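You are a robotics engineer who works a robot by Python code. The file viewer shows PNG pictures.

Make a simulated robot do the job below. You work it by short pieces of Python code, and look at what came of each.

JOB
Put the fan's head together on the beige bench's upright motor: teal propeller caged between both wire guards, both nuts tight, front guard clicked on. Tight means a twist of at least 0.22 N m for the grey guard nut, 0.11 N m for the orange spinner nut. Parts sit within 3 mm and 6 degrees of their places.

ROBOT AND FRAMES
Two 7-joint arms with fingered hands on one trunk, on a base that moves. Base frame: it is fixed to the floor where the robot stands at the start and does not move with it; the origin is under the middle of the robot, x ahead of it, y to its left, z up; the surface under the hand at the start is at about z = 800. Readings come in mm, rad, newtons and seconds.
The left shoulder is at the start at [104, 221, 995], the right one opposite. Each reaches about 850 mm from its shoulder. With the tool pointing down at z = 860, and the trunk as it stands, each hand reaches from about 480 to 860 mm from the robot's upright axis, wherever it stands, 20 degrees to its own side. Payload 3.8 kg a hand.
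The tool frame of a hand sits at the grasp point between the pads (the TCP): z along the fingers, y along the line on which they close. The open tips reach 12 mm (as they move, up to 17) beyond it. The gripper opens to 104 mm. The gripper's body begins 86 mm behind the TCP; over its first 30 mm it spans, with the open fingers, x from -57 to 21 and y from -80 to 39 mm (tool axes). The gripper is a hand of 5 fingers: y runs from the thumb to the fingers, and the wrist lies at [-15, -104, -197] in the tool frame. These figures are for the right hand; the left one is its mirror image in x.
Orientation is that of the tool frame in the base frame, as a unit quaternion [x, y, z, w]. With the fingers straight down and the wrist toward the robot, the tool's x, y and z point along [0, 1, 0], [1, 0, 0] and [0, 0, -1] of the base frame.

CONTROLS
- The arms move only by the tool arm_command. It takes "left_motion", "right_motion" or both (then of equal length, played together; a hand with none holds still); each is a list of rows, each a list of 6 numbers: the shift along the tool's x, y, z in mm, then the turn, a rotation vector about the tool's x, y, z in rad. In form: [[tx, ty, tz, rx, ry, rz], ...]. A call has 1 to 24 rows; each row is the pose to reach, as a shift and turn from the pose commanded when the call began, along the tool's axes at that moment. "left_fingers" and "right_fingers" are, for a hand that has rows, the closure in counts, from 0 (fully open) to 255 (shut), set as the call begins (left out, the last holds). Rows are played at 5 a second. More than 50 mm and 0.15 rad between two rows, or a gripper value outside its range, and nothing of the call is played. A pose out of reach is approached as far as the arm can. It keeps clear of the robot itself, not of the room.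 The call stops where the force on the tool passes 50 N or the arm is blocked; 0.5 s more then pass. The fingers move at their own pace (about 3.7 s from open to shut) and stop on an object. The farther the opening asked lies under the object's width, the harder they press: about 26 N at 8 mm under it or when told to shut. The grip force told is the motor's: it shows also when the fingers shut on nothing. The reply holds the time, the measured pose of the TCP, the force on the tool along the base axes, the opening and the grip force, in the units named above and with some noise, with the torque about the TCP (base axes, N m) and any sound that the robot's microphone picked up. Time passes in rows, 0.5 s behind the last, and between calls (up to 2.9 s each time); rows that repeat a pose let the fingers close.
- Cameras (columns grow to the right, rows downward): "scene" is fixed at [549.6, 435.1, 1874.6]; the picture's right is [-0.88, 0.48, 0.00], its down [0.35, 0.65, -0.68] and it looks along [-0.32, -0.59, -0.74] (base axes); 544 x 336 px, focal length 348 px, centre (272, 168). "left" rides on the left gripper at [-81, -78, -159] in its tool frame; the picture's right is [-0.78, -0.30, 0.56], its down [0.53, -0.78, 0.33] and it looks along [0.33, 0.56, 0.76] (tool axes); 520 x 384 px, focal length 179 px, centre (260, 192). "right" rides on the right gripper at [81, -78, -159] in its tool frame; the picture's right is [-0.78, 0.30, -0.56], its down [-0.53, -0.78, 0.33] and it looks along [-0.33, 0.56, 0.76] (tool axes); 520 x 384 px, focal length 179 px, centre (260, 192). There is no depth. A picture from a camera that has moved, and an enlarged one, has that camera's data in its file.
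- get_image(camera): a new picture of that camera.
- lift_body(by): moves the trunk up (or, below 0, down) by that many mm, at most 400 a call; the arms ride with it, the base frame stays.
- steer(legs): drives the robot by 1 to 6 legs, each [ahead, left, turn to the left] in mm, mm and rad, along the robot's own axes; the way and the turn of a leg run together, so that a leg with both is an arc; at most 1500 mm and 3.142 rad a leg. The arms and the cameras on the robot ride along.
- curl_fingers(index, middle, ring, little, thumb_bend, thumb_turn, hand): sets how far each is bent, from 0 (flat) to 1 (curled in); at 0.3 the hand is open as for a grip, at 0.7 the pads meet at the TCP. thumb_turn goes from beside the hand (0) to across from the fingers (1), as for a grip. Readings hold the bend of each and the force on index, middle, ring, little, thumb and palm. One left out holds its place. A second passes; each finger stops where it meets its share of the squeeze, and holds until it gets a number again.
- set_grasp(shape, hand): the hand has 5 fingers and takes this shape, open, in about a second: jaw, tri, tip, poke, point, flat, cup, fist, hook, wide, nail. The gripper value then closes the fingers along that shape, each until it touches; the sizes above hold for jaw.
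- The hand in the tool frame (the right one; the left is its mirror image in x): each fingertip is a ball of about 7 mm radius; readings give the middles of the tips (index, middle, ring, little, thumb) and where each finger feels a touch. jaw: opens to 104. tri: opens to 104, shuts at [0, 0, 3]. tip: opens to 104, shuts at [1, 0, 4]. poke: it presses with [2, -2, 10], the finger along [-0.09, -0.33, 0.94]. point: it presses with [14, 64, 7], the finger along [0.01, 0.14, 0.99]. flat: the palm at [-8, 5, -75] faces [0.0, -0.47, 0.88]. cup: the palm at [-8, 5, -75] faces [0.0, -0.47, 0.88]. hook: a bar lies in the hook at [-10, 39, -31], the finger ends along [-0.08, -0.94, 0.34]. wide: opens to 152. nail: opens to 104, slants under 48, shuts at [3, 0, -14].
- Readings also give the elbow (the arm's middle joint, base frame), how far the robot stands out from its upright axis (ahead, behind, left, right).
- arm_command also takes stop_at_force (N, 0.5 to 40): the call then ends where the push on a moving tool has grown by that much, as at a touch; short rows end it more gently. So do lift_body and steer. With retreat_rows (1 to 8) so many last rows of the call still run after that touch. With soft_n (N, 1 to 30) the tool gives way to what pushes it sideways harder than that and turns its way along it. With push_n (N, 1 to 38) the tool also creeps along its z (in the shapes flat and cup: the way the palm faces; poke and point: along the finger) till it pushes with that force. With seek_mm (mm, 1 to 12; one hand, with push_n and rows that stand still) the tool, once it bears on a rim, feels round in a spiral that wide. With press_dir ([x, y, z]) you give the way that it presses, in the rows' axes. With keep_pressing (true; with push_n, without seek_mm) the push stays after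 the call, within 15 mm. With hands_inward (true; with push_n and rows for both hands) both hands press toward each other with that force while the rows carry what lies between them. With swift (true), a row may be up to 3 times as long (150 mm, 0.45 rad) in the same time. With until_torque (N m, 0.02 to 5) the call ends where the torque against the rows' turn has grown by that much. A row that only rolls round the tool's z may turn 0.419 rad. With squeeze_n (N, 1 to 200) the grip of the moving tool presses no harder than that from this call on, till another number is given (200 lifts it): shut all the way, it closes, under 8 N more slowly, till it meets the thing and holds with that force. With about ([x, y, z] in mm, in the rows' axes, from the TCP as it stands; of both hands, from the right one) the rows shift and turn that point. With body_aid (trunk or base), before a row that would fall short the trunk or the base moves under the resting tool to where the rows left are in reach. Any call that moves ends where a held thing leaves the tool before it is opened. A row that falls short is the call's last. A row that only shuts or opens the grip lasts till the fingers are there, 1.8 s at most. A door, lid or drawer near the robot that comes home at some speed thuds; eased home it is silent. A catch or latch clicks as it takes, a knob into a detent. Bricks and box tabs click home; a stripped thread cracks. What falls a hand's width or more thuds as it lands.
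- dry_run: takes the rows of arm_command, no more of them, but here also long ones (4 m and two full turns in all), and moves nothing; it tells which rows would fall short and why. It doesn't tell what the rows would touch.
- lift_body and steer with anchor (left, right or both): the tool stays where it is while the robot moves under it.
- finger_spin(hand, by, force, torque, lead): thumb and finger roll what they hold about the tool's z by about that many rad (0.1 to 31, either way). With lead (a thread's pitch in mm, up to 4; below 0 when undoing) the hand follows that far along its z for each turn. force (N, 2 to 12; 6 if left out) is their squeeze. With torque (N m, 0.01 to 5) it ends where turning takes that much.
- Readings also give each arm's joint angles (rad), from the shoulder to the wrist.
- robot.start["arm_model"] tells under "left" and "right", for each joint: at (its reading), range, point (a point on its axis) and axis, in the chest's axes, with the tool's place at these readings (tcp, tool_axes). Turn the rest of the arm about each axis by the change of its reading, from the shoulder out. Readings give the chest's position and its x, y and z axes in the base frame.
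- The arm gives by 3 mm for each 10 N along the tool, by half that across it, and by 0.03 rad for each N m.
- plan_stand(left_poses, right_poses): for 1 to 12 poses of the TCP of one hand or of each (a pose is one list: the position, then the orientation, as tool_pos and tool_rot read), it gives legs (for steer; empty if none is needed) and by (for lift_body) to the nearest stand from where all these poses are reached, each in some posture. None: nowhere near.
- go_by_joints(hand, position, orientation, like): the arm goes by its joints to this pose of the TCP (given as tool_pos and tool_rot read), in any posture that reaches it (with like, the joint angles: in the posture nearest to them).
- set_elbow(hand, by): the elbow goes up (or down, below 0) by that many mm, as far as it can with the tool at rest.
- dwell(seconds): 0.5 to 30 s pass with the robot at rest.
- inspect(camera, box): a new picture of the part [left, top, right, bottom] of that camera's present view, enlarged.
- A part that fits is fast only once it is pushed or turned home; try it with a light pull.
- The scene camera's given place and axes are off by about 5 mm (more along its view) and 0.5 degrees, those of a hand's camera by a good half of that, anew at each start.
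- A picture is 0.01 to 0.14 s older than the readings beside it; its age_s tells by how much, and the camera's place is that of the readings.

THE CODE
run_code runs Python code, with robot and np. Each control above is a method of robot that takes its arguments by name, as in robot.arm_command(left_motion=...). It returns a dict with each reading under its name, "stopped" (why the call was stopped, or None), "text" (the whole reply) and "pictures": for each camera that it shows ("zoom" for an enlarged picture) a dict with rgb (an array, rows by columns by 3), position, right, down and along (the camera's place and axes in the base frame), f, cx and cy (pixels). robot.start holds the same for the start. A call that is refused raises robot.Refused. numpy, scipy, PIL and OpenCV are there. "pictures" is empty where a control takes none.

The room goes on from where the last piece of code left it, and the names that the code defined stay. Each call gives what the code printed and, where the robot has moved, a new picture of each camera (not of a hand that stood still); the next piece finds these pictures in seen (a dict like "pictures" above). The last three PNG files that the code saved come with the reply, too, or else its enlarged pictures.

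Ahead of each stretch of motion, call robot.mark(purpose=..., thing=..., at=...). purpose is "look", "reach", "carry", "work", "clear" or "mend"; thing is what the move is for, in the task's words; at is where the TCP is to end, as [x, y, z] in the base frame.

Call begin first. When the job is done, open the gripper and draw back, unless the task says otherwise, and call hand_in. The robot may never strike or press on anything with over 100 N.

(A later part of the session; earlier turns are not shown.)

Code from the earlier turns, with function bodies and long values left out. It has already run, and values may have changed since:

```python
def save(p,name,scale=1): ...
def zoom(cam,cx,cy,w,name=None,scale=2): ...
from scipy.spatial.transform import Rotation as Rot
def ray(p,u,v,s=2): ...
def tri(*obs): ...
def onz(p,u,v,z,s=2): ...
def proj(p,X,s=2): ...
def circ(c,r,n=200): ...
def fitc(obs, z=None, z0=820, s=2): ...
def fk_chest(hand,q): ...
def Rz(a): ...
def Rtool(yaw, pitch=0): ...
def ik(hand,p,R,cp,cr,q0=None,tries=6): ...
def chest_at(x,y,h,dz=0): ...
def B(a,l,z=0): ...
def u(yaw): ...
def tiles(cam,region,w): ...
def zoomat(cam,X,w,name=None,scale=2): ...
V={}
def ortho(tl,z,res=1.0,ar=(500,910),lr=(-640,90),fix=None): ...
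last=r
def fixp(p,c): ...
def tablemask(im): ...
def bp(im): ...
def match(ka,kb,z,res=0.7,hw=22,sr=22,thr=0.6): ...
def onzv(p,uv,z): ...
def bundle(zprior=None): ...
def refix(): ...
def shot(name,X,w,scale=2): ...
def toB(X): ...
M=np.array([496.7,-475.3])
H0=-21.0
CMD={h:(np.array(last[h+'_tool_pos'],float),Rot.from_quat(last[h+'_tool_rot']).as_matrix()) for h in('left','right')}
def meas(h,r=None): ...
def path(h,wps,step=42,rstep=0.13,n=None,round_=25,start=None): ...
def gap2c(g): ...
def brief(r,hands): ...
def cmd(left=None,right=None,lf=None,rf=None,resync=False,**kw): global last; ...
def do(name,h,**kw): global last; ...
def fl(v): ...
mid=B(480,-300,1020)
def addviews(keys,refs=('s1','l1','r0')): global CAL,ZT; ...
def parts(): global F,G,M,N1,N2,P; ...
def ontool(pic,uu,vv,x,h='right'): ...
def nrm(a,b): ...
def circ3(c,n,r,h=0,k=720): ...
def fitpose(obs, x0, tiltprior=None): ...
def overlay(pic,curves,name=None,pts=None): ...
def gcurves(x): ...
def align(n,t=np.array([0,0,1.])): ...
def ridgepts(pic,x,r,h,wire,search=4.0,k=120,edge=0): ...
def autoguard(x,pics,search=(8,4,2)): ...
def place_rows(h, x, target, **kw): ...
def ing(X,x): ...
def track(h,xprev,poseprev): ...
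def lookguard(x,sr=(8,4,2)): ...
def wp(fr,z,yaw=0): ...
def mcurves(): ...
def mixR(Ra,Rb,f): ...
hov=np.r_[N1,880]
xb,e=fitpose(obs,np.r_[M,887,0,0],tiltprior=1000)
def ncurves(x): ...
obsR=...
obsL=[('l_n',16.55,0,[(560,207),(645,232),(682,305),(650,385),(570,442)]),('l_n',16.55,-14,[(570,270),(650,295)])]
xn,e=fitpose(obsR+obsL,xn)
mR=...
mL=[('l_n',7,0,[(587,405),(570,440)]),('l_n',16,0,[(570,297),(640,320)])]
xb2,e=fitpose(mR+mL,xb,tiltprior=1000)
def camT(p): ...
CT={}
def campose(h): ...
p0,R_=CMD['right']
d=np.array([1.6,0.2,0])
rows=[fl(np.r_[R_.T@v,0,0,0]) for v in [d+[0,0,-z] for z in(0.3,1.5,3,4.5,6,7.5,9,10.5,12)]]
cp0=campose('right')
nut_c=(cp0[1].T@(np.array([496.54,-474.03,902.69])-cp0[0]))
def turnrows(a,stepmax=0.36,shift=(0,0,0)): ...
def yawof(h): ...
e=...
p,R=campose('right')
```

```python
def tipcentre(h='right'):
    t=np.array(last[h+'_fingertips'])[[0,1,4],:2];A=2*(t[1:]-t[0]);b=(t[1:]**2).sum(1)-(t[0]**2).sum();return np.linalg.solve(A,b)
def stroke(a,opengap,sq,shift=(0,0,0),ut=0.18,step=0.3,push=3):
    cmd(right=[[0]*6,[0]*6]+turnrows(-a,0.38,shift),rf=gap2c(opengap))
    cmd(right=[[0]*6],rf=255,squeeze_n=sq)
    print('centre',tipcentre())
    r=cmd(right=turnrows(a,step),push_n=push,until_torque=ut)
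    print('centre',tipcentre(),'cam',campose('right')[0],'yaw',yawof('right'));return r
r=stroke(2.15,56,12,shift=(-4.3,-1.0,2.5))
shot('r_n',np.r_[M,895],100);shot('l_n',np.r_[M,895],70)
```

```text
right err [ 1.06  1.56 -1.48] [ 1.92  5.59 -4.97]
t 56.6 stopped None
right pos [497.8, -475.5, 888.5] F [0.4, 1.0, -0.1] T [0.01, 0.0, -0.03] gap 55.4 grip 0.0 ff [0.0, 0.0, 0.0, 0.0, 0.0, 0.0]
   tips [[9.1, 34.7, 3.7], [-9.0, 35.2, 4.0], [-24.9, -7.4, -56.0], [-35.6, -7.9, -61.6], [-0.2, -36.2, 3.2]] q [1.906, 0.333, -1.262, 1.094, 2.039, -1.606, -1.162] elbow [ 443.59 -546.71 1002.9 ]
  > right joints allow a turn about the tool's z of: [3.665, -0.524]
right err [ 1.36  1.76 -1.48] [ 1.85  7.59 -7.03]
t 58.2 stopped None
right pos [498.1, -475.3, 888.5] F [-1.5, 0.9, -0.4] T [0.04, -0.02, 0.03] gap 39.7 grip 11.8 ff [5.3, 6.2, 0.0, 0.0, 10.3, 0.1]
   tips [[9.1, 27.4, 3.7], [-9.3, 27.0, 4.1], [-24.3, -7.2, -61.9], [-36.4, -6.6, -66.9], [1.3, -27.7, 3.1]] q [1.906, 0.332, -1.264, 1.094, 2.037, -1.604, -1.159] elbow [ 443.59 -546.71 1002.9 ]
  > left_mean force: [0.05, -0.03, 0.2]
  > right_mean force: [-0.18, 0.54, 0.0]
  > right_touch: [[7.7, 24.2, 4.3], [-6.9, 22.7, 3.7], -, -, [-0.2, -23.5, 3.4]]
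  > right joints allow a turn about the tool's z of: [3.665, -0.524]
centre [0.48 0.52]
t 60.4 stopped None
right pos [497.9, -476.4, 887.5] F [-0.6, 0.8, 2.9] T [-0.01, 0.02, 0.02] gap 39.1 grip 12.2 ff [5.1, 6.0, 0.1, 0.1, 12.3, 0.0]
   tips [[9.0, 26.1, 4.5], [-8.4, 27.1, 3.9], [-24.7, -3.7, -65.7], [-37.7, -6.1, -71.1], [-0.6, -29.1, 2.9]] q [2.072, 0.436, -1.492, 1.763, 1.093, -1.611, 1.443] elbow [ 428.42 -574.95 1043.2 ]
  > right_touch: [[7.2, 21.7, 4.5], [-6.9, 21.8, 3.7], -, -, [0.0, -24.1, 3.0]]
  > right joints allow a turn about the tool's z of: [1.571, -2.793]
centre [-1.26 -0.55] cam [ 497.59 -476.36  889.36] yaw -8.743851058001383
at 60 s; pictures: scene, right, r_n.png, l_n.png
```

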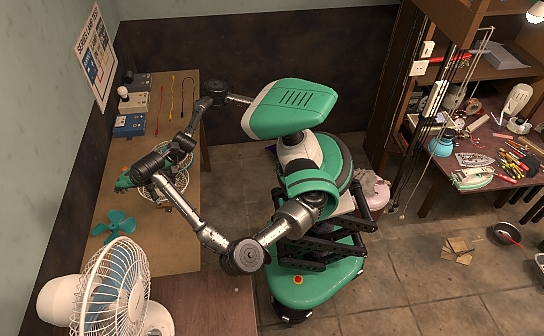

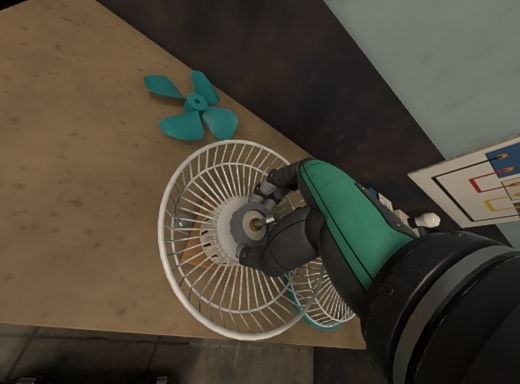

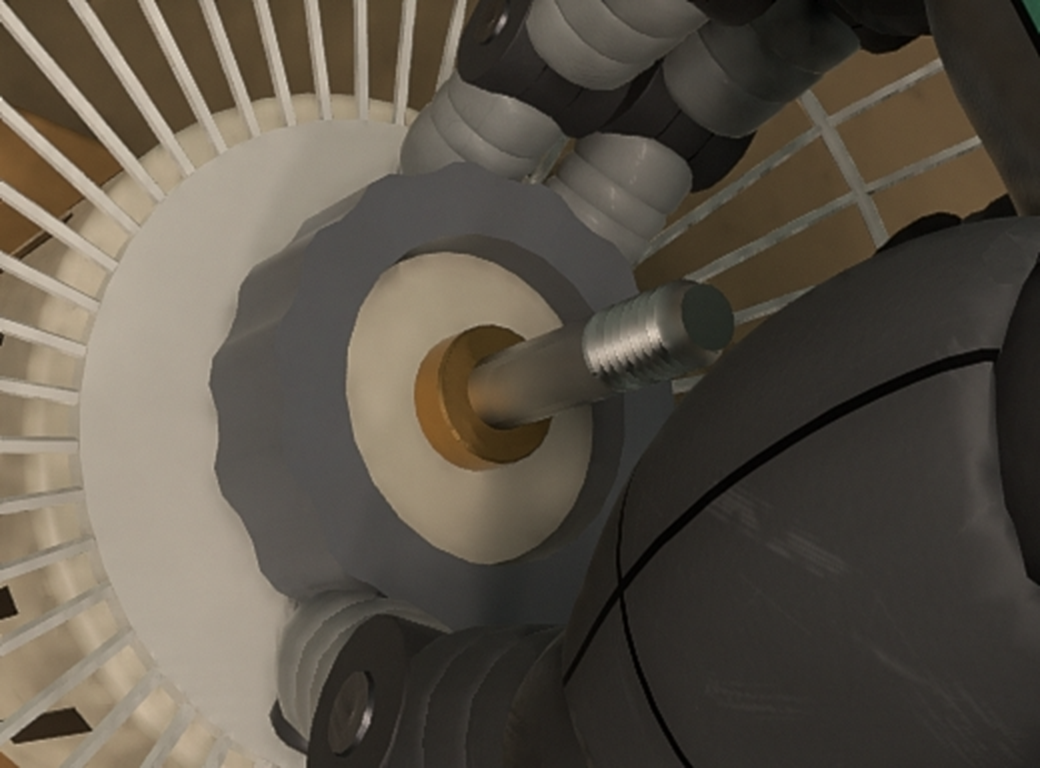

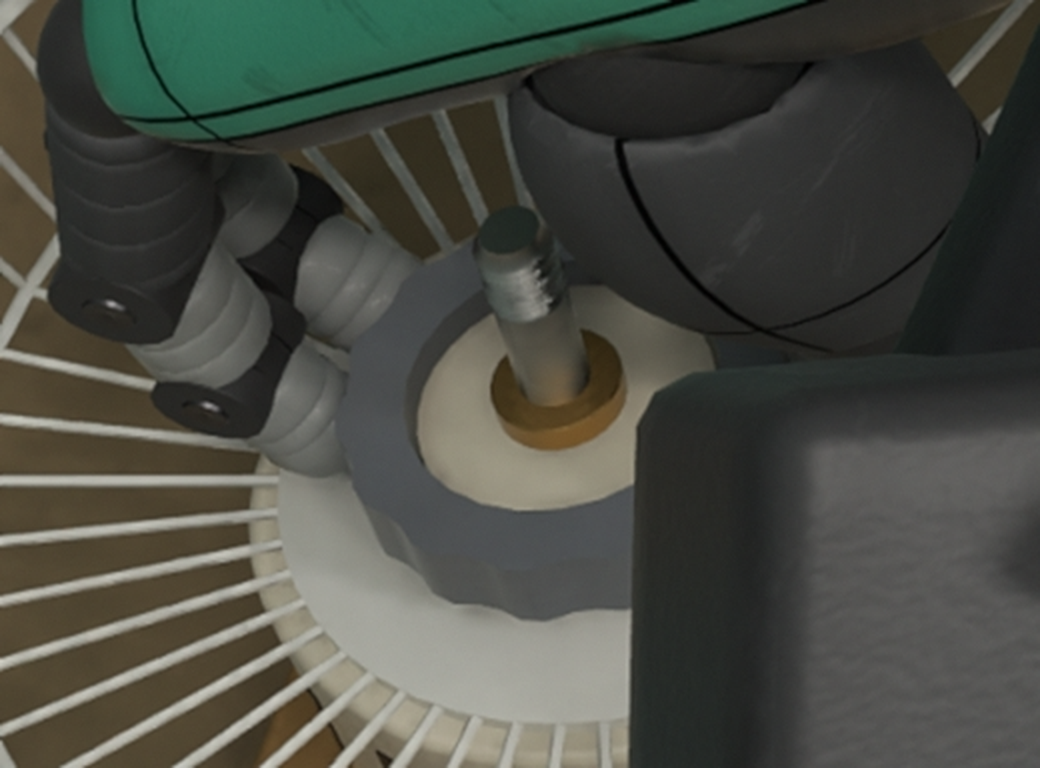

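```python
for i in range(3):
    c=tipcentre();dz=float(np.clip(meas('right')[0][2]-888,-2,1))
    r=stroke(2.15,56,12,shift=(0.5*c[0],0.5*c[1],dz))
    if r['stopped']: break
shot('r_n',np.r_[M,895],100);shot('l_n',np.r_[M,895],70)
```

```text
right err [-1.64  2.61 -1.69] [ 3.36 11.04  5.97]
t 63.5 stopped None
right pos [495.7, -474.2, 886.3] F [0.2, 0.8, 0.2] T [0.0, -0.06, -0.01] gap 55.6 grip 0.1 ff [0.0, 0.0, 0.0, 0.1, 0.0, 0.1]
   tips [[9.4, 34.6, 4.9], [-9.0, 35.1, 4.2], [-24.8, -6.9, -56.0], [-36.8, -7.9, -61.5], [0.8, -35.8, 2.9]] q [1.869, 0.323, -1.203, 1.101, 1.984, -1.63, -1.15] elbow [ 442.38 -541.39  993.2 ]
  > right joints allow a turn about the tool's z of: [3.665, -0.698]
right err [-1.84  2.31 -1.69] [ 1.36 10.98  5.96]
t 65.1 stopped None
right pos [495.5, -474.5, 886.3] F [0.0, 1.5, -0.2] T [0.01, 0.01, 0.03] gap 39.4 grip 11.5 ff [6.1, 6.4, 0.1, 0.0, 11.2, 0.0]
   tips [[8.7, 25.7, 3.9], [-8.5, 26.8, 4.1], [-24.8, -6.5, -60.8], [-35.8, -8.7, -66.5], [0.2, -28.0, 2.4]] q [1.869, 0.325, -1.203, 1.101, 1.983, -1.632, -1.148] elbow [ 444.72 -543.26  995.3 ]
  > left_mean force: [0.06, -0.11, 0.06]
  > right_mean force: [-0.18, 0.61, 0.02]
  > right_touch: [[6.9, 22.9, 4.1], [-9.0, 22.6, 4.4], -, -, [-0.8, -23.3, 3.1]]
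  > right joints allow a turn about the tool's z of: [3.665, -0.698]
centre [-1.59 -0.19]
t 67.3 stopped None
right pos [497.2, -475.5, 885.2] F [2.1, 2.8, 2.4] T [0.03, 0.07, 0.02] gap 39.1 grip 12.0 ff [6.9, 6.5, 0.0, 0.0, 11.1, 0.1]
   tips [[8.7, 25.7, 3.9], [-8.5, 26.8, 4.1], [-25.3, -5.8, -65.1], [-37.3, -6.0, -70.4], [0.6, -28.3, 2.3]] q [1.993, 0.426, -1.412, 1.763, 1.033, -1.669, 1.417] elbow [ 434.76 -573.34 1024.2 ]
  > right_touch: [[6.7, 22.0, 4.3], [-8.4, 22.7, 4.4], -, -, [-0.3, -22.9, 2.8]]
  > right joints allow a turn about the tool's z of: [1.571, -2.793]
centre [-1.6  -0.36] cam [ 498.   -475.02  886.33] yaw -8.842147209063047
right err [-0.44 -0.89 -1.6 ] [0.04 1.52 5.68]
t 71.5 stopped None
right pos [496.2, -477.0, 885.6] F [-0.2, 0.4, 1.2] T [-0.07, 0.01, -0.01] gap 55.1 grip 0.1 ff [0.1, 0.1, 0.0, 0.0, 1.6, 0.0]
   tips [[9.3, 35.3, 4.0], [-9.4, 34.6, 4.1], [-25.6, -6.1, -56.0], [-35.8, -8.2, -61.0], [-0.4, -35.1, 2.6]] q [1.836, 0.318, -1.145, 1.108, 1.936, -1.653, -1.141] elbow [ 438.84 -542.23  985.5 ]
  > right_touch: [-, -, -, -, [4.5, -39.6, 11.1]]
  > right joints allow a turn about the tool's z of: [3.665, -0.524]
right err [-0.34 -0.39 -1.7 ] [0.04 1.52 5.68]
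t 73.0 stopped None
right pos [496.3, -476.5, 885.5] F [-1.2, 1.2, 0.0] T [0.03, -0.01, 0.01] gap 39.4 grip 8.0 ff [5.0, 5.9, 0.0, 0.0, 9.9, 0.1]
   tips [[9.4, 25.6, 4.3], [-8.6, 26.9, 3.5], [-25.3, -7.0, -61.9], [-36.8, -8.3, -66.3], [0.8, -28.7, 3.4]] q [1.836, 0.318, -1.145, 1.108, 1.936, -1.651, -1.14] elbow [ 440.59 -544.23  985.4 ]
  > left_mean force: [0.04, 0.0, 0.06]
  > right_mean force: [-0.26, 0.5, 0.6]
  > right_touch: [[7.2, 21.7, 3.9], [-7.7, 22.9, 3.7], -, -, [-1.2, -23.2, 2.7]]
  > right joints allow a turn about the tool's z of: [3.665, -0.524]
centre [-1.53 -0.5 ]
t 75.5 stopped None
right pos [497.4, -475.5, 885.0] F [1.0, 4.9, 1.2] T [0.05, 0.08, 0.03] gap 39.0 grip 11.9 ff [5.7, 5.9, 0.1, 0.0, 14.5, 0.0]
   tips [[10.0, 27.2, 4.2], [-9.7, 28.1, 3.8], [-24.8, -4.4, -66.9], [-37.2, -6.3, -71.2], [0.8, -28.7, 3.4]] q [1.93, 0.419, -1.346, 1.77, 0.979, -1.709, 1.391] elbow [ 432.69 -570.49 1008.7 ]
  > right_touch: [[7.6, 23.3, 5.3], [-8.1, 22.5, 4.4], -, -, [1.3, -25.1, 5.9]]
  > right joints allow a turn about the tool's z of: [1.571, -2.793]
centre [-1.1   0.32] cam [ 498.58 -474.2   885.71] yaw -8.587611383873838
right err [-2.25 -1.94 -1.1 ] [-1.25  7.71  1.22]
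t 80.1 stopped None
right pos [495.0, -478.0, 885.9] F [-0.8, 0.0, 3.0] T [-0.06, 0.02, -0.02] gap 55.5 grip 0.1 ff [0.2, 0.0, 0.1, 0.0, 2.2, 0.0]
   tips [[9.2, 36.3, 4.2], [-8.7, 34.8, 4.1], [-24.3, -6.4, -55.8], [-36.3, -8.9, -61.9], [0.1, -35.3, 3.3]] q [1.819, 0.309, -1.105, 1.11, 1.901, -1.674, -1.129] elbow [ 441.64 -542.53  978.3 ]
  > right_touch: [-, -, -, -, [4.5, -40.2, 11.9]]
  > right joints allow a turn about the tool's z of: [3.665, -0.524]
right err [-1.35 -1.54 -2.5 ] [-1.25  7.71  1.22]
t 81.7 stopped None
right pos [495.9, -477.6, 884.5] F [0.0, 1.4, 1.2] T [-0.02, 0.01, -0.02] gap 39.2 grip 11.7 ff [6.7, 5.9, 0.0, 0.0, 11.1, 0.1]
   tips [[9.8, 26.1, 4.3], [-9.0, 27.4, 4.3], [-25.7, -6.3, -60.1], [-35.3, -7.8, -66.2], [-0.9, -27.4, 2.6]] q [1.817, 0.309, -1.105, 1.11, 1.901, -1.672, -1.129] elbow [ 441.64 -542.53  978.3 ]
  > left_mean force: [-0.12, -0.04, 0.01]
  > right_mean force: [-0.16, 0.87, 1.99]
  > right_touch: [[8.5, 21.3, 5.2], [-8.2, 23.5, 4.0], -, -, [0.2, -24.8, 4.3]]
  > right joints allow a turn about the tool's z of: [3.665, -0.524]
centre [-1.41  0.52]
t 83.9 stopped None
right pos [496.9, -474.3, 884.7] F [3.7, 5.7, 1.3] T [0.07, 0.06, 0.09] gap 38.2 grip 11.6 ff [8.8, 6.3, 0.0, 0.0, 15.6, 0.0]
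   tips [[9.8, 26.1, 4.3], [-8.2, 28.1, 4.0], [-24.3, -5.3, -65.8], [-37.0, -5.4, -70.3], [2.4, -27.6, 3.3]] q [1.888, 0.412, -1.293, 1.77, 0.946, -1.738, 1.358] elbow [ 437.59 -568.48  992.2 ]
  > right_touch: [[7.6, 23.4, 5.7], [-8.3, 23.8, 5.0], -, -, [1.2, -25.3, 5.5]]
  > right joints allow a turn about the tool's z of: [1.571, -2.793]
centre [-2.17  0.39] cam [ 497.74 -475.05  884.8 ] yaw -8.231725247334634
at 84 s; pictures: scene, r_n.png, l_n.png
```

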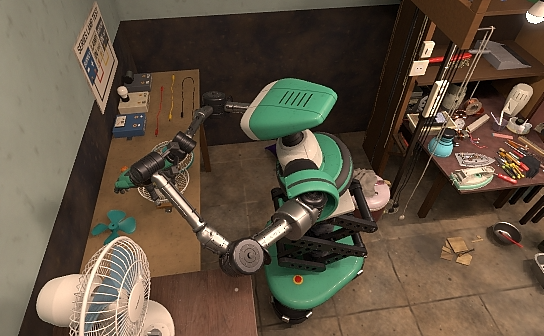

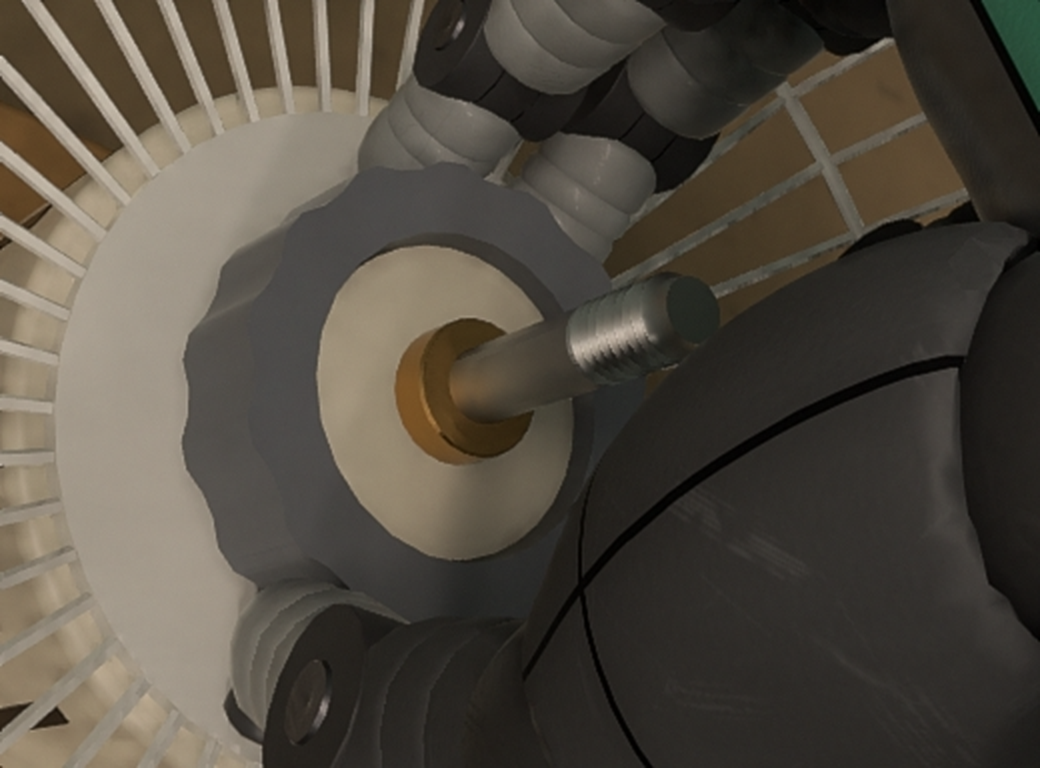

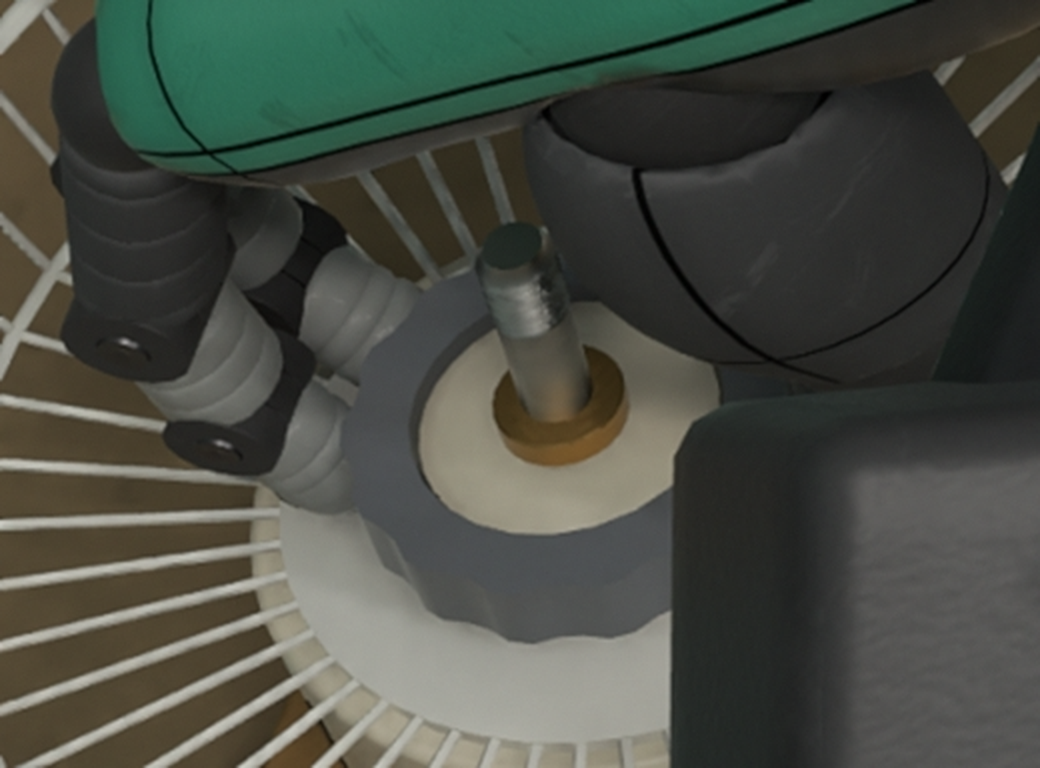

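```python
def stroke2(pos,y0,y1,opengap,sq,ut,step=0.3,push=None):
    p0,R_=CMD['right'];Rs=Rtool(H0+y0)
    rv=Rot.from_matrix(R_.T@Rs).as_rotvec()
    cmd(right=[[0]*6]+turnrows(rv[2],0.38,R_.T@(np.array(pos)-p0)),rf=gap2c(opengap))
    cmd(right=[[0]*6],rf=255,squeeze_n=sq)
    kw=dict(push_n=push) if push else {}
    r=cmd(right=turnrows(np.radians(y0-y1),step),until_torque=ut,**kw)
    print('cam',campose('right')[0],'yaw',yawof('right'));return r
NP=np.array([497.3,-473.4,888.5])
r=stroke2(NP,112,-10,56,12,0.15)
shot('r_n',np.r_[M,895],100);shot('l_n',np.r_[M,895],70)
```

```text
right err [-2.8 -3.6 -1.6] [-0.06  9.47 -7.41]
t 88.1 stopped None
right pos [494.5, -477.0, 886.9] F [-0.1, -0.7, 0.3] T [0.0, -0.01, 0.0] gap 53.9 grip 0.0 ff [0.1, 0.0, 0.0, 0.0, 0.1, 0.0]
   tips [[9.5, 35.0, 3.9], [-8.6, 35.1, 3.8], [-25.4, -7.3, -56.0], [-35.8, -8.6, -62.2], [-0.5, -36.3, 3.1]] q [1.798, 0.319, -1.066, 1.145, 1.862, -1.663, -1.063] elbow [ 442.13 -545.99  972.  ]
  > right joints allow a turn about the tool's z of: [3.665, -0.698]
right err [-1.9 -3.  -2. ] [ 1.95  7.49 -5.41]
t 89.7 stopped None
right pos [495.4, -476.4, 886.5] F [-0.6, 0.7, 0.2] T [-0.02, 0.01, 0.02] gap 40.1 grip 12.2 ff [5.4, 5.9, 0.0, 0.0, 10.8, 0.0]
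   tips [[8.7, 26.3, 3.7], [-9.0, 28.1, 4.5], [-23.7, -7.4, -60.2], [-36.1, -7.8, -66.9], [-0.9, -28.3, 2.7]] q [1.796, 0.319, -1.065, 1.148, 1.864, -1.663, -1.063] elbow [ 442.9  -543.01  974.9 ]
  > left_mean force: [0.07, 0.14, 0.05]
  > right_mean force: [-0.36, 0.25, 0.04]
  > right_touch: [[7.5, 22.4, 3.9], [-9.6, 23.2, 4.6], -, -, [-1.0, -23.2, 2.8]]
  > right joints allow a turn about the tool's z of: [3.665, -0.698]
right err [ 0.7 -1.7 -1.8] [ 1.93 -3.51 -7.55]
t 91.8 stopped None
right pos [498.0, -475.1, 886.7] F [2.6, 4.9, 1.0] T [0.05, -0.01, 0.04] gap 37.5 grip 11.9 ff [5.3, 5.8, 0.1, 0.1, 11.4, 0.0]
   tips [[9.4, 25.4, 4.1], [-9.4, 26.8, 3.0], [-24.3, -4.5, -65.8], [-36.7, -6.3, -71.4], [-0.9, -28.3, 2.7]] q [1.902, 0.4, -1.306, 1.759, 0.949, -1.754, 1.398] elbow [ 435.49 -565.    998.7 ]
  > right_touch: [[6.8, 22.2, 3.9], [-7.9, 23.0, 4.3], -, -, [0.5, -22.4, 3.8]]
  > right joints allow a turn about the tool's z of: [1.571, -2.793]
cam [ 500.14 -474.88  887.63] yaw -10.435125421124912
at 92 s; pictures: scene, r_n.png, l_n.png
```

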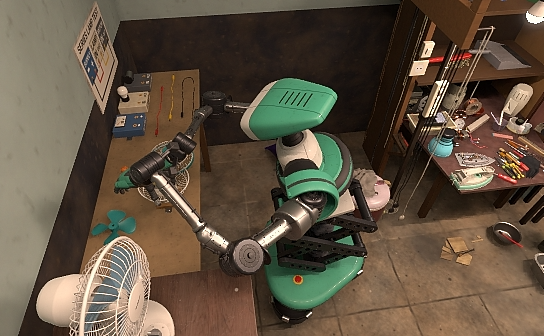

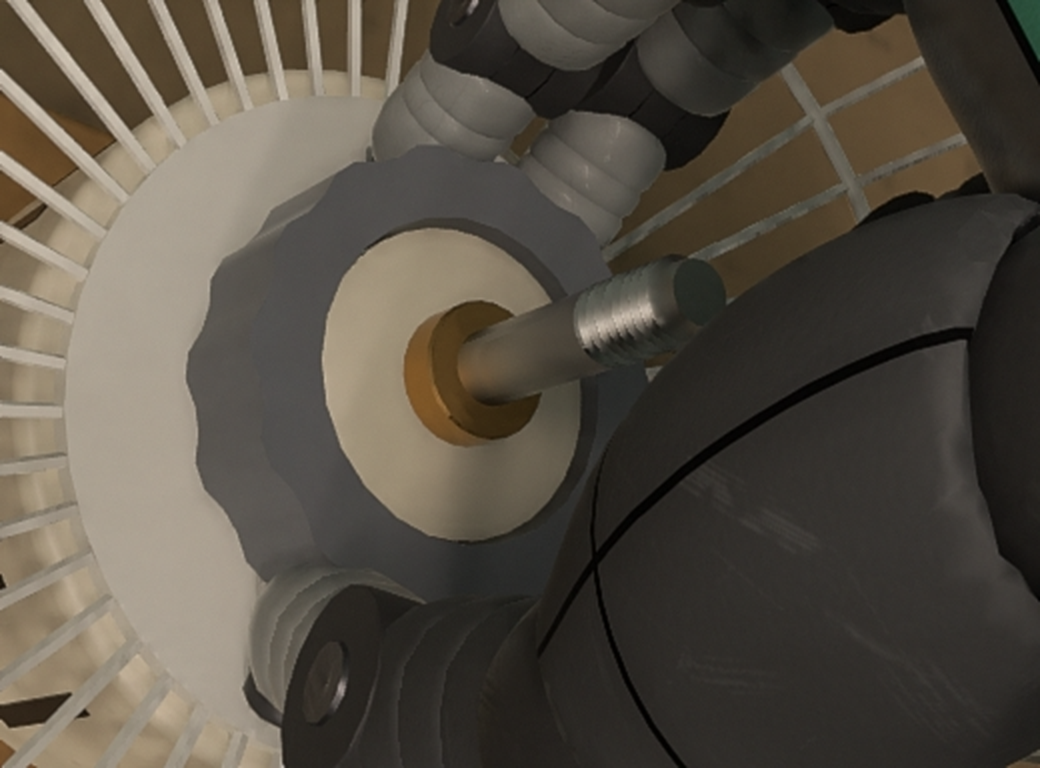

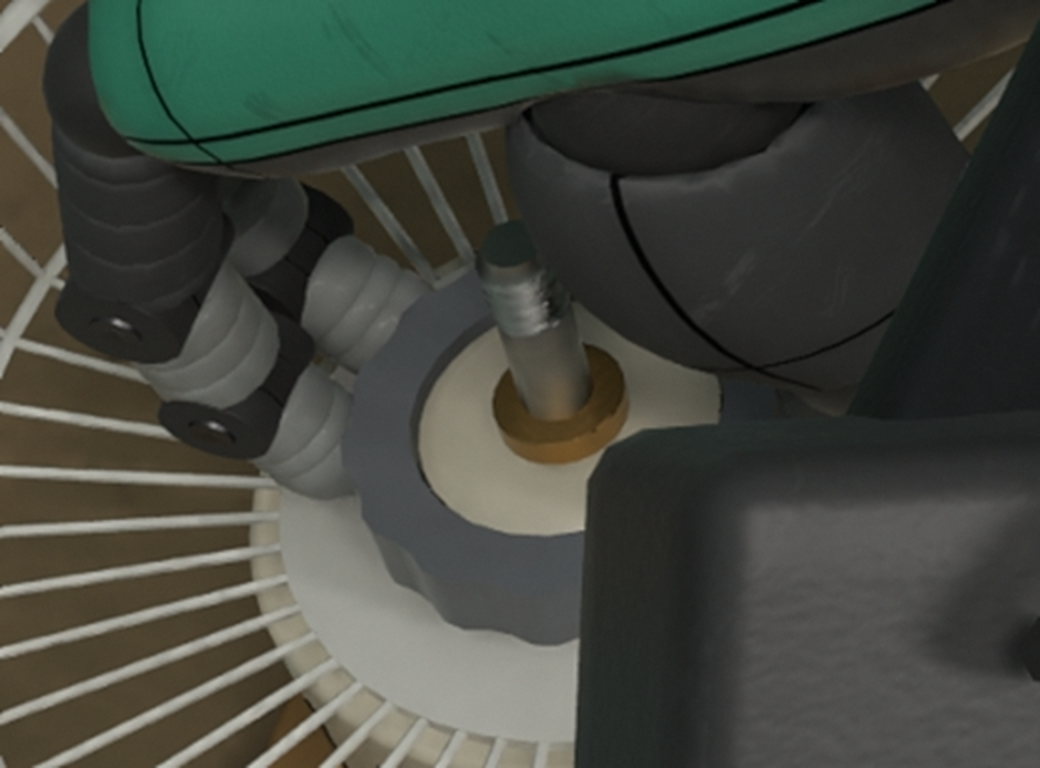

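```python
NP=NP+[0.6,1.8,0.3]
for i in range(3):
    r=stroke2(NP,112,-10,56,12,0.15,step=0.27)
    if r['stopped'] or r['right_wrist_torque'][2]>0.11: break
shot('r_n',np.r_[M,895],100);shot('l_n',np.r_[M,895],70)
```

```text
right err [-2.1 -2.1 -0.7] [ 5.95  7.52 -5.4 ]
t 95.1 stopped None
right pos [495.8, -473.7, 888.1] F [0.7, 1.0, -0.2] T [0.01, -0.04, 0.03] gap 56.8 grip 0.0 ff [0.0, 0.0, 0.1, 0.1, 0.0, 0.0]
   tips [[8.9, 35.0, 4.3], [-8.5, 34.8, 4.7], [-25.3, -6.7, -56.3], [-35.5, -9.8, -61.7], [0.0, -36.1, 2.9]] q [1.792, 0.314, -1.066, 1.138, 1.866, -1.658, -1.068] elbow [ 441.85 -544.71  974.3 ]
  > right joints allow a turn about the tool's z of: [3.665, -0.698]
right err [-2.2 -2.1 -1.2] [ -0.02   5.48 -11.41]
t 96.9 stopped None
right pos [495.7, -473.7, 887.6] F [0.0, 1.5, -0.6] T [0.01, -0.02, -0.01] gap 40.0 grip 11.9 ff [5.2, 6.1, 0.1, 0.0, 10.3, 0.0]
   tips [[9.0, 25.1, 4.1], [-8.8, 26.0, 4.0], [-24.3, -7.6, -62.0], [-35.9, -7.5, -66.8], [-0.3, -30.0, 2.1]] q [1.792, 0.314, -1.068, 1.141, 1.862, -1.656, -1.061] elbow [ 441.85 -544.71  974.3 ]
  > left_mean force: [0.2, 0.15, 0.01]
  > right_mean force: [-0.54, 0.62, 0.13]
  > right_touch: [[6.7, 19.6, 3.7], [-8.2, 20.9, 3.5], -, -, [0.3, -24.4, 3.2]]
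  > right joints allow a turn about the tool's z of: [3.665, -0.698]
right err [ 1.7 -4.4 -1.7] [ 0.19 -4.49 -7.55]
t 99.3 stopped None
right pos [499.6, -476.0, 887.1] F [4.6, -0.2, 0.7] T [-0.02, -0.06, 0.03] gap 38.6 grip 12.0 ff [6.4, 7.3, 0.0, 0.0, 10.3, 0.1]
   tips [[9.0, 25.1, 4.1], [-8.8, 26.0, 4.0], [-24.7, -4.2, -65.4], [-37.3, -5.7, -70.4], [0.5, -29.4, 2.9]] q [1.93, 0.403, -1.328, 1.758, 0.972, -1.74, 1.407] elbow [ 438.65 -566.78 1005.8 ]
  > right_touch: [[8.4, 21.2, 4.2], [-7.5, 21.6, 3.9], -, -, [-0.3, -23.6, 3.2]]
  > right joints allow a turn about the tool's z of: [1.396, -2.793]
cam [ 499.1  -474.74  886.91] yaw -10.435315681595423
right err [-1.5 -4.1 -2. ] [ 2.    1.49 -5.41]
t 103.1 stopped None
right pos [496.4, -475.7, 886.8] F [-0.3, 0.0, 0.0] T [-0.01, -0.03, 0.01] gap 56.1 grip 0.1 ff [0.0, 0.0, 0.1, 0.0, 0.0, 0.1]
   tips [[9.0, 34.0, 4.6], [-8.5, 34.8, 3.1], [-24.7, -6.1, -54.8], [-36.8, -7.7, -61.2], [-0.6, -35.6, 3.2]] q [1.81, 0.325, -1.091, 1.147, 1.883, -1.644, -1.07] elbow [ 442.51 -547.24  977.2 ]
  > right joints allow a turn about the tool's z of: [3.665, -0.698]
right err [-1.4 -2.8 -3. ] [ 0.03 -0.53 -7.42]
t 104.7 stopped None
right pos [496.5, -474.4, 885.8] F [0.1, 0.1, 0.3] T [0.04, 0.0, -0.01] gap 39.2 grip 11.4 ff [5.4, 5.6, 0.1, 0.0, 11.2, 0.0]
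   tips [[9.5, 25.0, 4.3], [-9.1, 26.0, 3.6], [-23.1, -7.7, -61.7], [-35.7, -7.8, -65.9], [-0.3, -29.5, 2.2]] q [1.808, 0.326, -1.091, 1.154, 1.88, -1.641, -1.065] elbow [ 442.05 -544.41  975.  ]
  > left_mean force: [-0.16, 0.08, 0.07]
  > right_mean force: [0.06, -0.42, 0.12]
  > right_touch: [[6.9, 20.7, 4.6], [-7.9, 21.0, 4.5], -, -, [0.4, -24.6, 3.1]]
  > right joints allow a turn about the tool's z of: [3.665, -0.698]
right err [-0.  -4.3 -2.4] [ 0.72  2.7  -7.54]
t 107.0 stopped None
right pos [497.9, -475.9, 886.4] F [2.4, 0.4, -0.1] T [0.05, -0.03, 0.06] gap 37.7 grip 12.1 ff [6.7, 5.7, 0.0, 0.1, 10.1, 0.1]
   tips [[8.9, 26.7, 4.1], [-9.0, 27.2, 3.9], [-25.7, -4.8, -65.6], [-36.0, -5.6, -70.2], [1.6, -28.6, 2.9]] q [1.953, 0.407, -1.354, 1.756, 0.995, -1.728, 1.417] elbow [ 436.77 -565.26 1011.  ]
  > right_touch: [[8.3, 21.7, 4.4], [-8.3, 21.6, 3.9], -, -, [0.5, -24.2, 3.2]]
  > right joints allow a turn about the tool's z of: [1.396, -2.793]
cam [ 498.1  -476.3   886.89] yaw -10.434283057560382
right err [-2.  -3.7 -2.1] [ 2.    1.49 -1.41]
t 110.0 stopped None
right pos [495.9, -475.3, 886.7] F [-0.4, 0.3, 0.3] T [0.01, -0.01, -0.03] gap 56.7 grip 0.0 ff [0.1, 0.0, 0.0, 0.0, 0.1, 0.1]
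   tips [[8.7, 35.3, 3.4], [-9.0, 35.3, 3.9], [-24.5, -6.2, -54.9], [-35.7, -8.5, -61.8], [0.4, -36.5, 2.7]] q [1.813, 0.321, -1.094, 1.141, 1.885, -1.648, -1.073] elbow [ 438.16 -544.32  979.7 ]
  > right joints allow a turn about the tool's z of: [3.665, -0.698]
right err [-1.6 -3.6 -2.5] [ 2.01  1.49 -9.41]
t 111.5 stopped None
right pos [496.3, -475.2, 886.3] F [0.0, -1.3, 0.7] T [0.04, -0.02, 0.01] gap 38.6 grip 12.1 ff [6.0, 5.6, 0.0, 0.1, 11.7, 0.0]
   tips [[8.8, 24.8, 4.6], [-8.4, 26.2, 3.8], [-23.2, -7.3, -61.3], [-35.5, -7.3, -65.8], [0.7, -30.6, 3.1]] q [1.813, 0.321, -1.094, 1.141, 1.883, -1.644, -1.07] elbow [ 438.16 -544.32  979.7 ]
  > left_mean force: [-0.13, 0.04, -0.2]
  > right_mean force: [-0.07, 0.17, 0.13]
  > right_touch: [[7.7, 20.9, 3.4], [-7.8, 21.3, 4.2], -, -, [-0.4, -24.4, 2.8]]
  > right joints allow a turn about the tool's z of: [3.665, -0.698]
right err [-0.4 -4.2 -1.6] [-0.8  -2.75 -7.55]
t 113.8 stopped None
right pos [497.5, -475.8, 887.2] F [1.0, -0.8, 0.0] T [-0.02, 0.02, 0.03] gap 37.2 grip 12.0 ff [7.5, 6.1, 0.0, 0.0, 10.5, 0.0]
   tips [[9.0, 25.4, 5.0], [-8.4, 26.2, 3.8], [-24.9, -3.9, -65.6], [-37.0, -6.3, -70.6], [1.5, -28.8, 3.3]] q [1.965, 0.41, -1.37, 1.756, 1.004, -1.716, 1.424] elbow [ 435.41 -567.29 1011.3 ]
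  > right_touch: [[6.6, 20.3, 5.0], [-8.1, 21.7, 4.3], -, -, [-0.1, -24.8, 2.8]]
  > right joints allow a turn about the tool's z of: [1.396, -2.793]
cam [ 498.12 -476.49  887.41] yaw -10.434913513414841
at 114 s; pictures: scene, r_n.png, l_n.png
```

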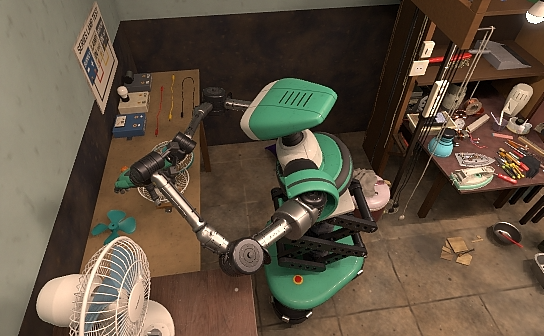

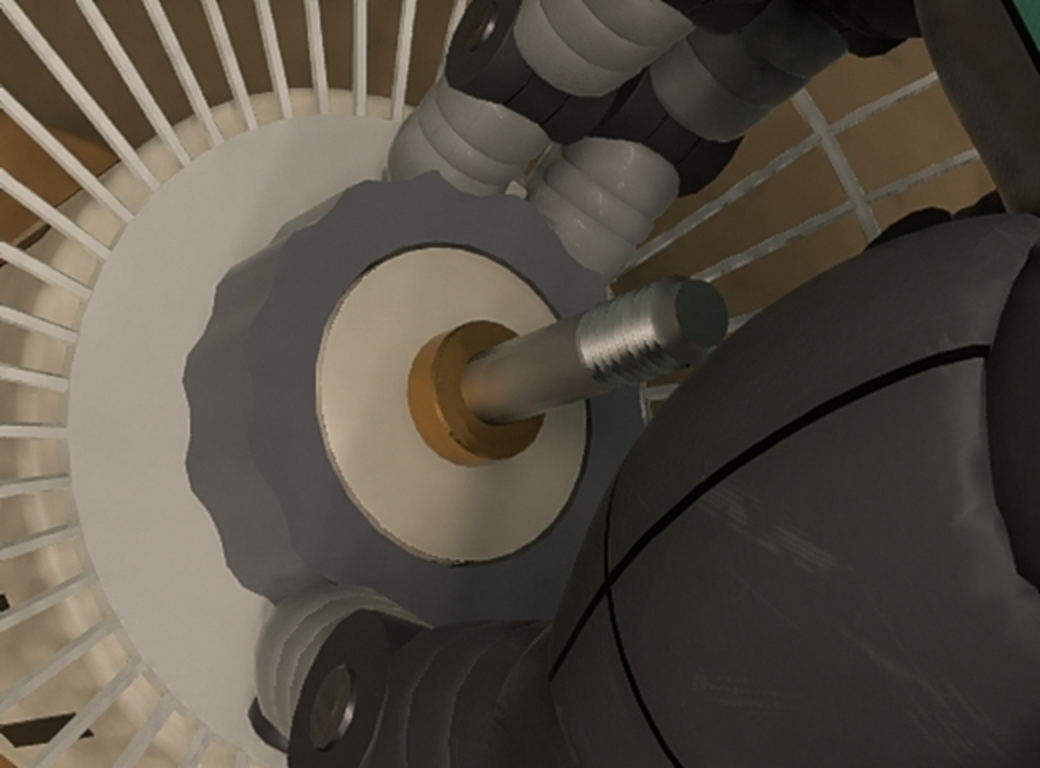

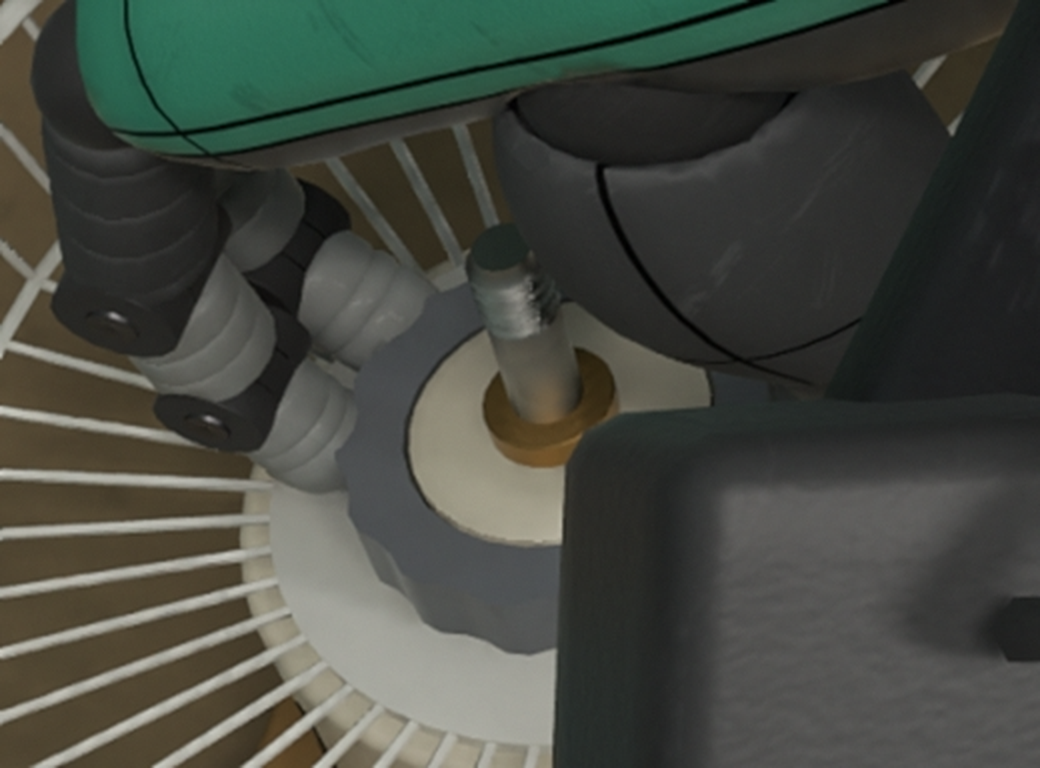

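```python
r=stroke2(NP-[0,0.6,0],112,-10,56,14,0.18,step=0.17)
shot('r_n',np.r_[M,895],100);shot('l_n',np.r_[M,895],70)
```

```text
right err [-1.3 -3.8 -0.1] [ 7.94  7.54 -1.4 ]
t 116.6 stopped None
right pos [496.6, -476.0, 888.7] F [0.6, 0.6, -0.9] T [-0.04, -0.02, 0.02] gap 56.3 grip 0.0 ff [0.0, 0.0, 0.1, 0.1, 0.0, 0.0]
   tips [[8.4, 34.9, 3.6], [-9.1, 35.5, 4.3], [-25.8, -7.5, -55.5], [-35.4, -8.6, -61.7], [-0.4, -36.0, 2.9]] q [1.82, 0.325, -1.103, 1.14, 1.902, -1.644, -1.077] elbow [ 443.64 -545.19  978.8 ]
  > right joints allow a turn about the tool's z of: [3.665, -0.698]
right err [-2.5 -3.7 -1.3] [ 3.97  5.51 -7.4 ]
t 118.2 stopped None
right pos [495.4, -475.9, 887.5] F [-1.0, 0.5, -0.1] T [-0.05, 0.02, 0.02] gap 39.8 grip 10.2 ff [6.3, 6.2, 0.0, 0.1, 12.9, 0.0]
   tips [[9.7, 25.5, 3.7], [-9.1, 27.5, 2.9], [-23.8, -8.6, -60.1], [-36.0, -8.0, -67.0], [0.3, -29.1, 2.6]] q [1.82, 0.326, -1.105, 1.143, 1.899, -1.642, -1.07] elbow [ 441.27 -545.15  981.9 ]
  > left_mean force: [0.09, -0.2, 0.08]
  > right_mean force: [-0.09, 0.26, 0.26]
  > right_touch: [[7.9, 20.7, 3.7], [-7.8, 22.4, 3.9], -, -, [-0.7, -24.3, 2.9]]
  > right joints allow a turn about the tool's z of: [3.665, -0.698]
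t 120.3 stopped stopped in row 8 (right hand): the torque grew by the amount asked; the commanded pose is now the measured one
right pos [496.2, -474.6, 887.2] F [1.6, 1.4, 1.4] T [0.0, -0.02, 0.15] gap 37.4 grip 14.2 ff [7.6, 7.8, 0.0, 0.0, 11.7, 0.0]
   tips [[9.9, 24.8, 4.2], [-8.6, 27.1, 3.6], [-25.1, -4.9, -66.6], [-36.8, -5.9, -70.6], [-0.8, -28.0, 2.6]] q [1.854, 0.606, -1.237, 1.707, 1.452, -1.23, 0.173] elbow [ 414.51 -623.52  984.7 ]
  > right_touch: [[8.3, 21.1, 4.2], [-8.5, 23.1, 3.4], -, -, [-2.2, -22.7, 3.0]]
  > right joints allow a turn about the tool's z of: [2.618, -1.745]
  > stopped in row 8 (right hand): the torque grew by the amount asked; the commanded pose is now the measured one
cam [ 497.83 -472.48  887.68] yaw 52.84639235741886
at 120 s; pictures: scene, right, r_n.png, l_n.png
```

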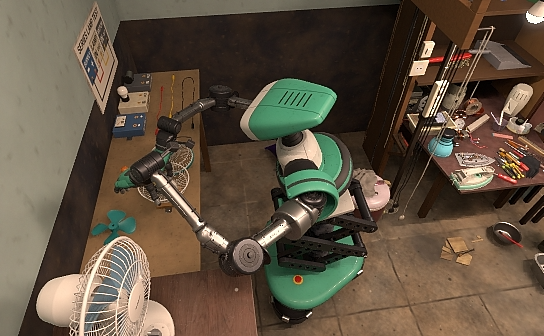

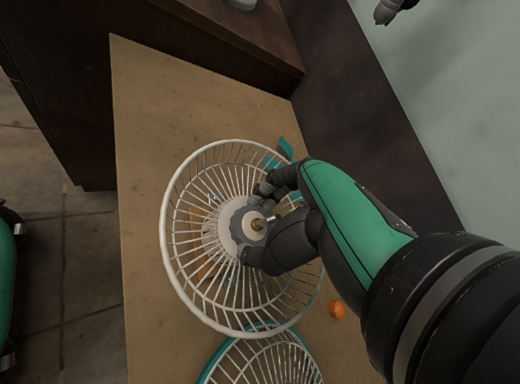

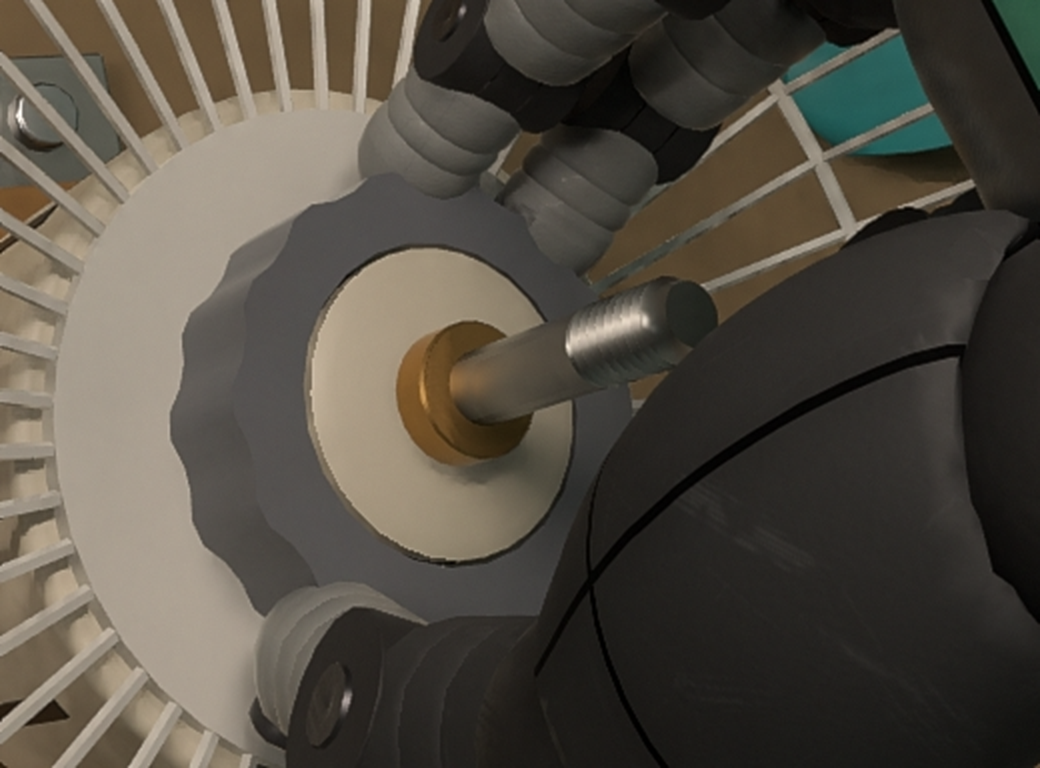

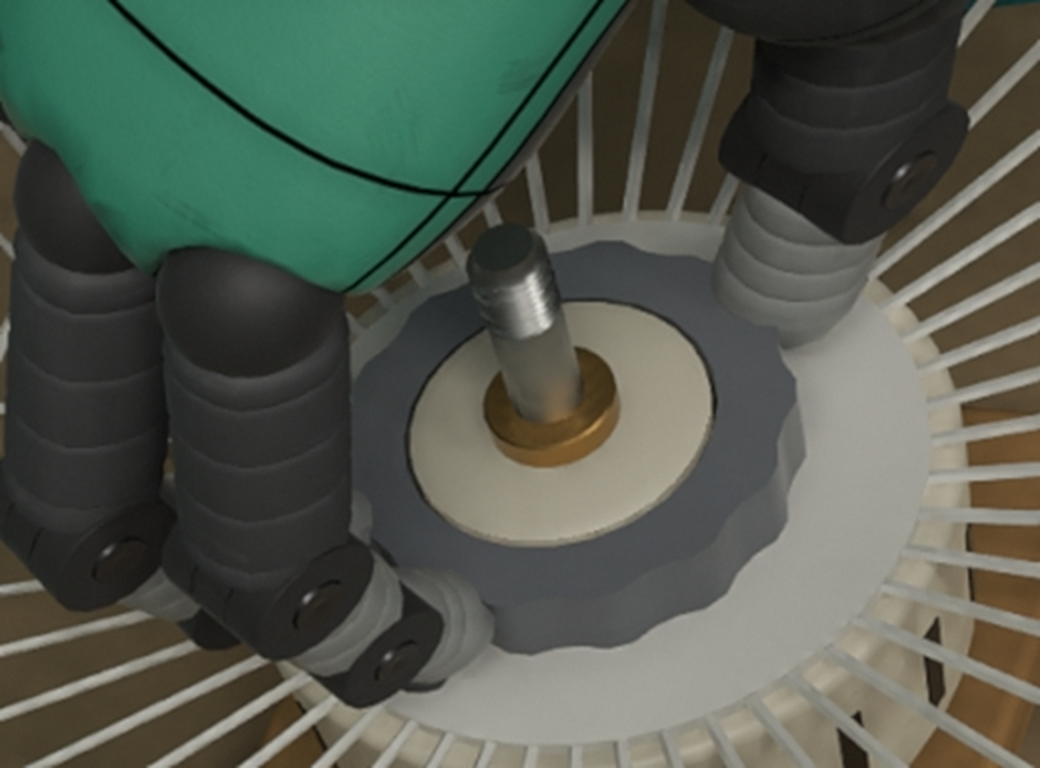

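```python
r=cmd(right=[[0,0,0,0,0,0.04*(i+1)] for i in range(14)],until_torque=0.17,squeeze_n=18)
print(yawof('right'))
shot('l_n',np.r_[M,895],70)
```

```text
t 121.4 stopped stopped in row 4 (right hand): the torque grew by the amount asked; the commanded pose is now the measured one
right pos [495.9, -473.2, 887.1] F [-1.2, 0.7, 1.1] T [0.0, 0.0, 0.25] gap 37.2 grip 18.0 ff [9.4, 9.4, 0.1, 0.1, 16.6, 0.0]
   tips [[8.6, 24.5, 4.3], [-8.5, 26.6, 4.7], [-25.1, -4.9, -66.6], [-36.8, -5.9, -70.6], [-0.8, -28.0, 2.6]] q [1.855, 0.606, -1.243, 1.724, 1.414, -1.236, 0.244] elbow [ 413.49 -621.45  988.  ]
  > right_touch: [[7.6, 21.0, 3.9], [-7.9, 22.3, 3.7], -, -, [-2.3, -23.2, 2.6]]
  > right joints allow a turn about the tool's z of: [2.618, -1.745]
  > stopped in row 4 (right hand): the torque grew by the amount asked; the commanded pose is now the measured one
49.81859735719703
at 121 s; pictures: scene, right, l_n.png
```

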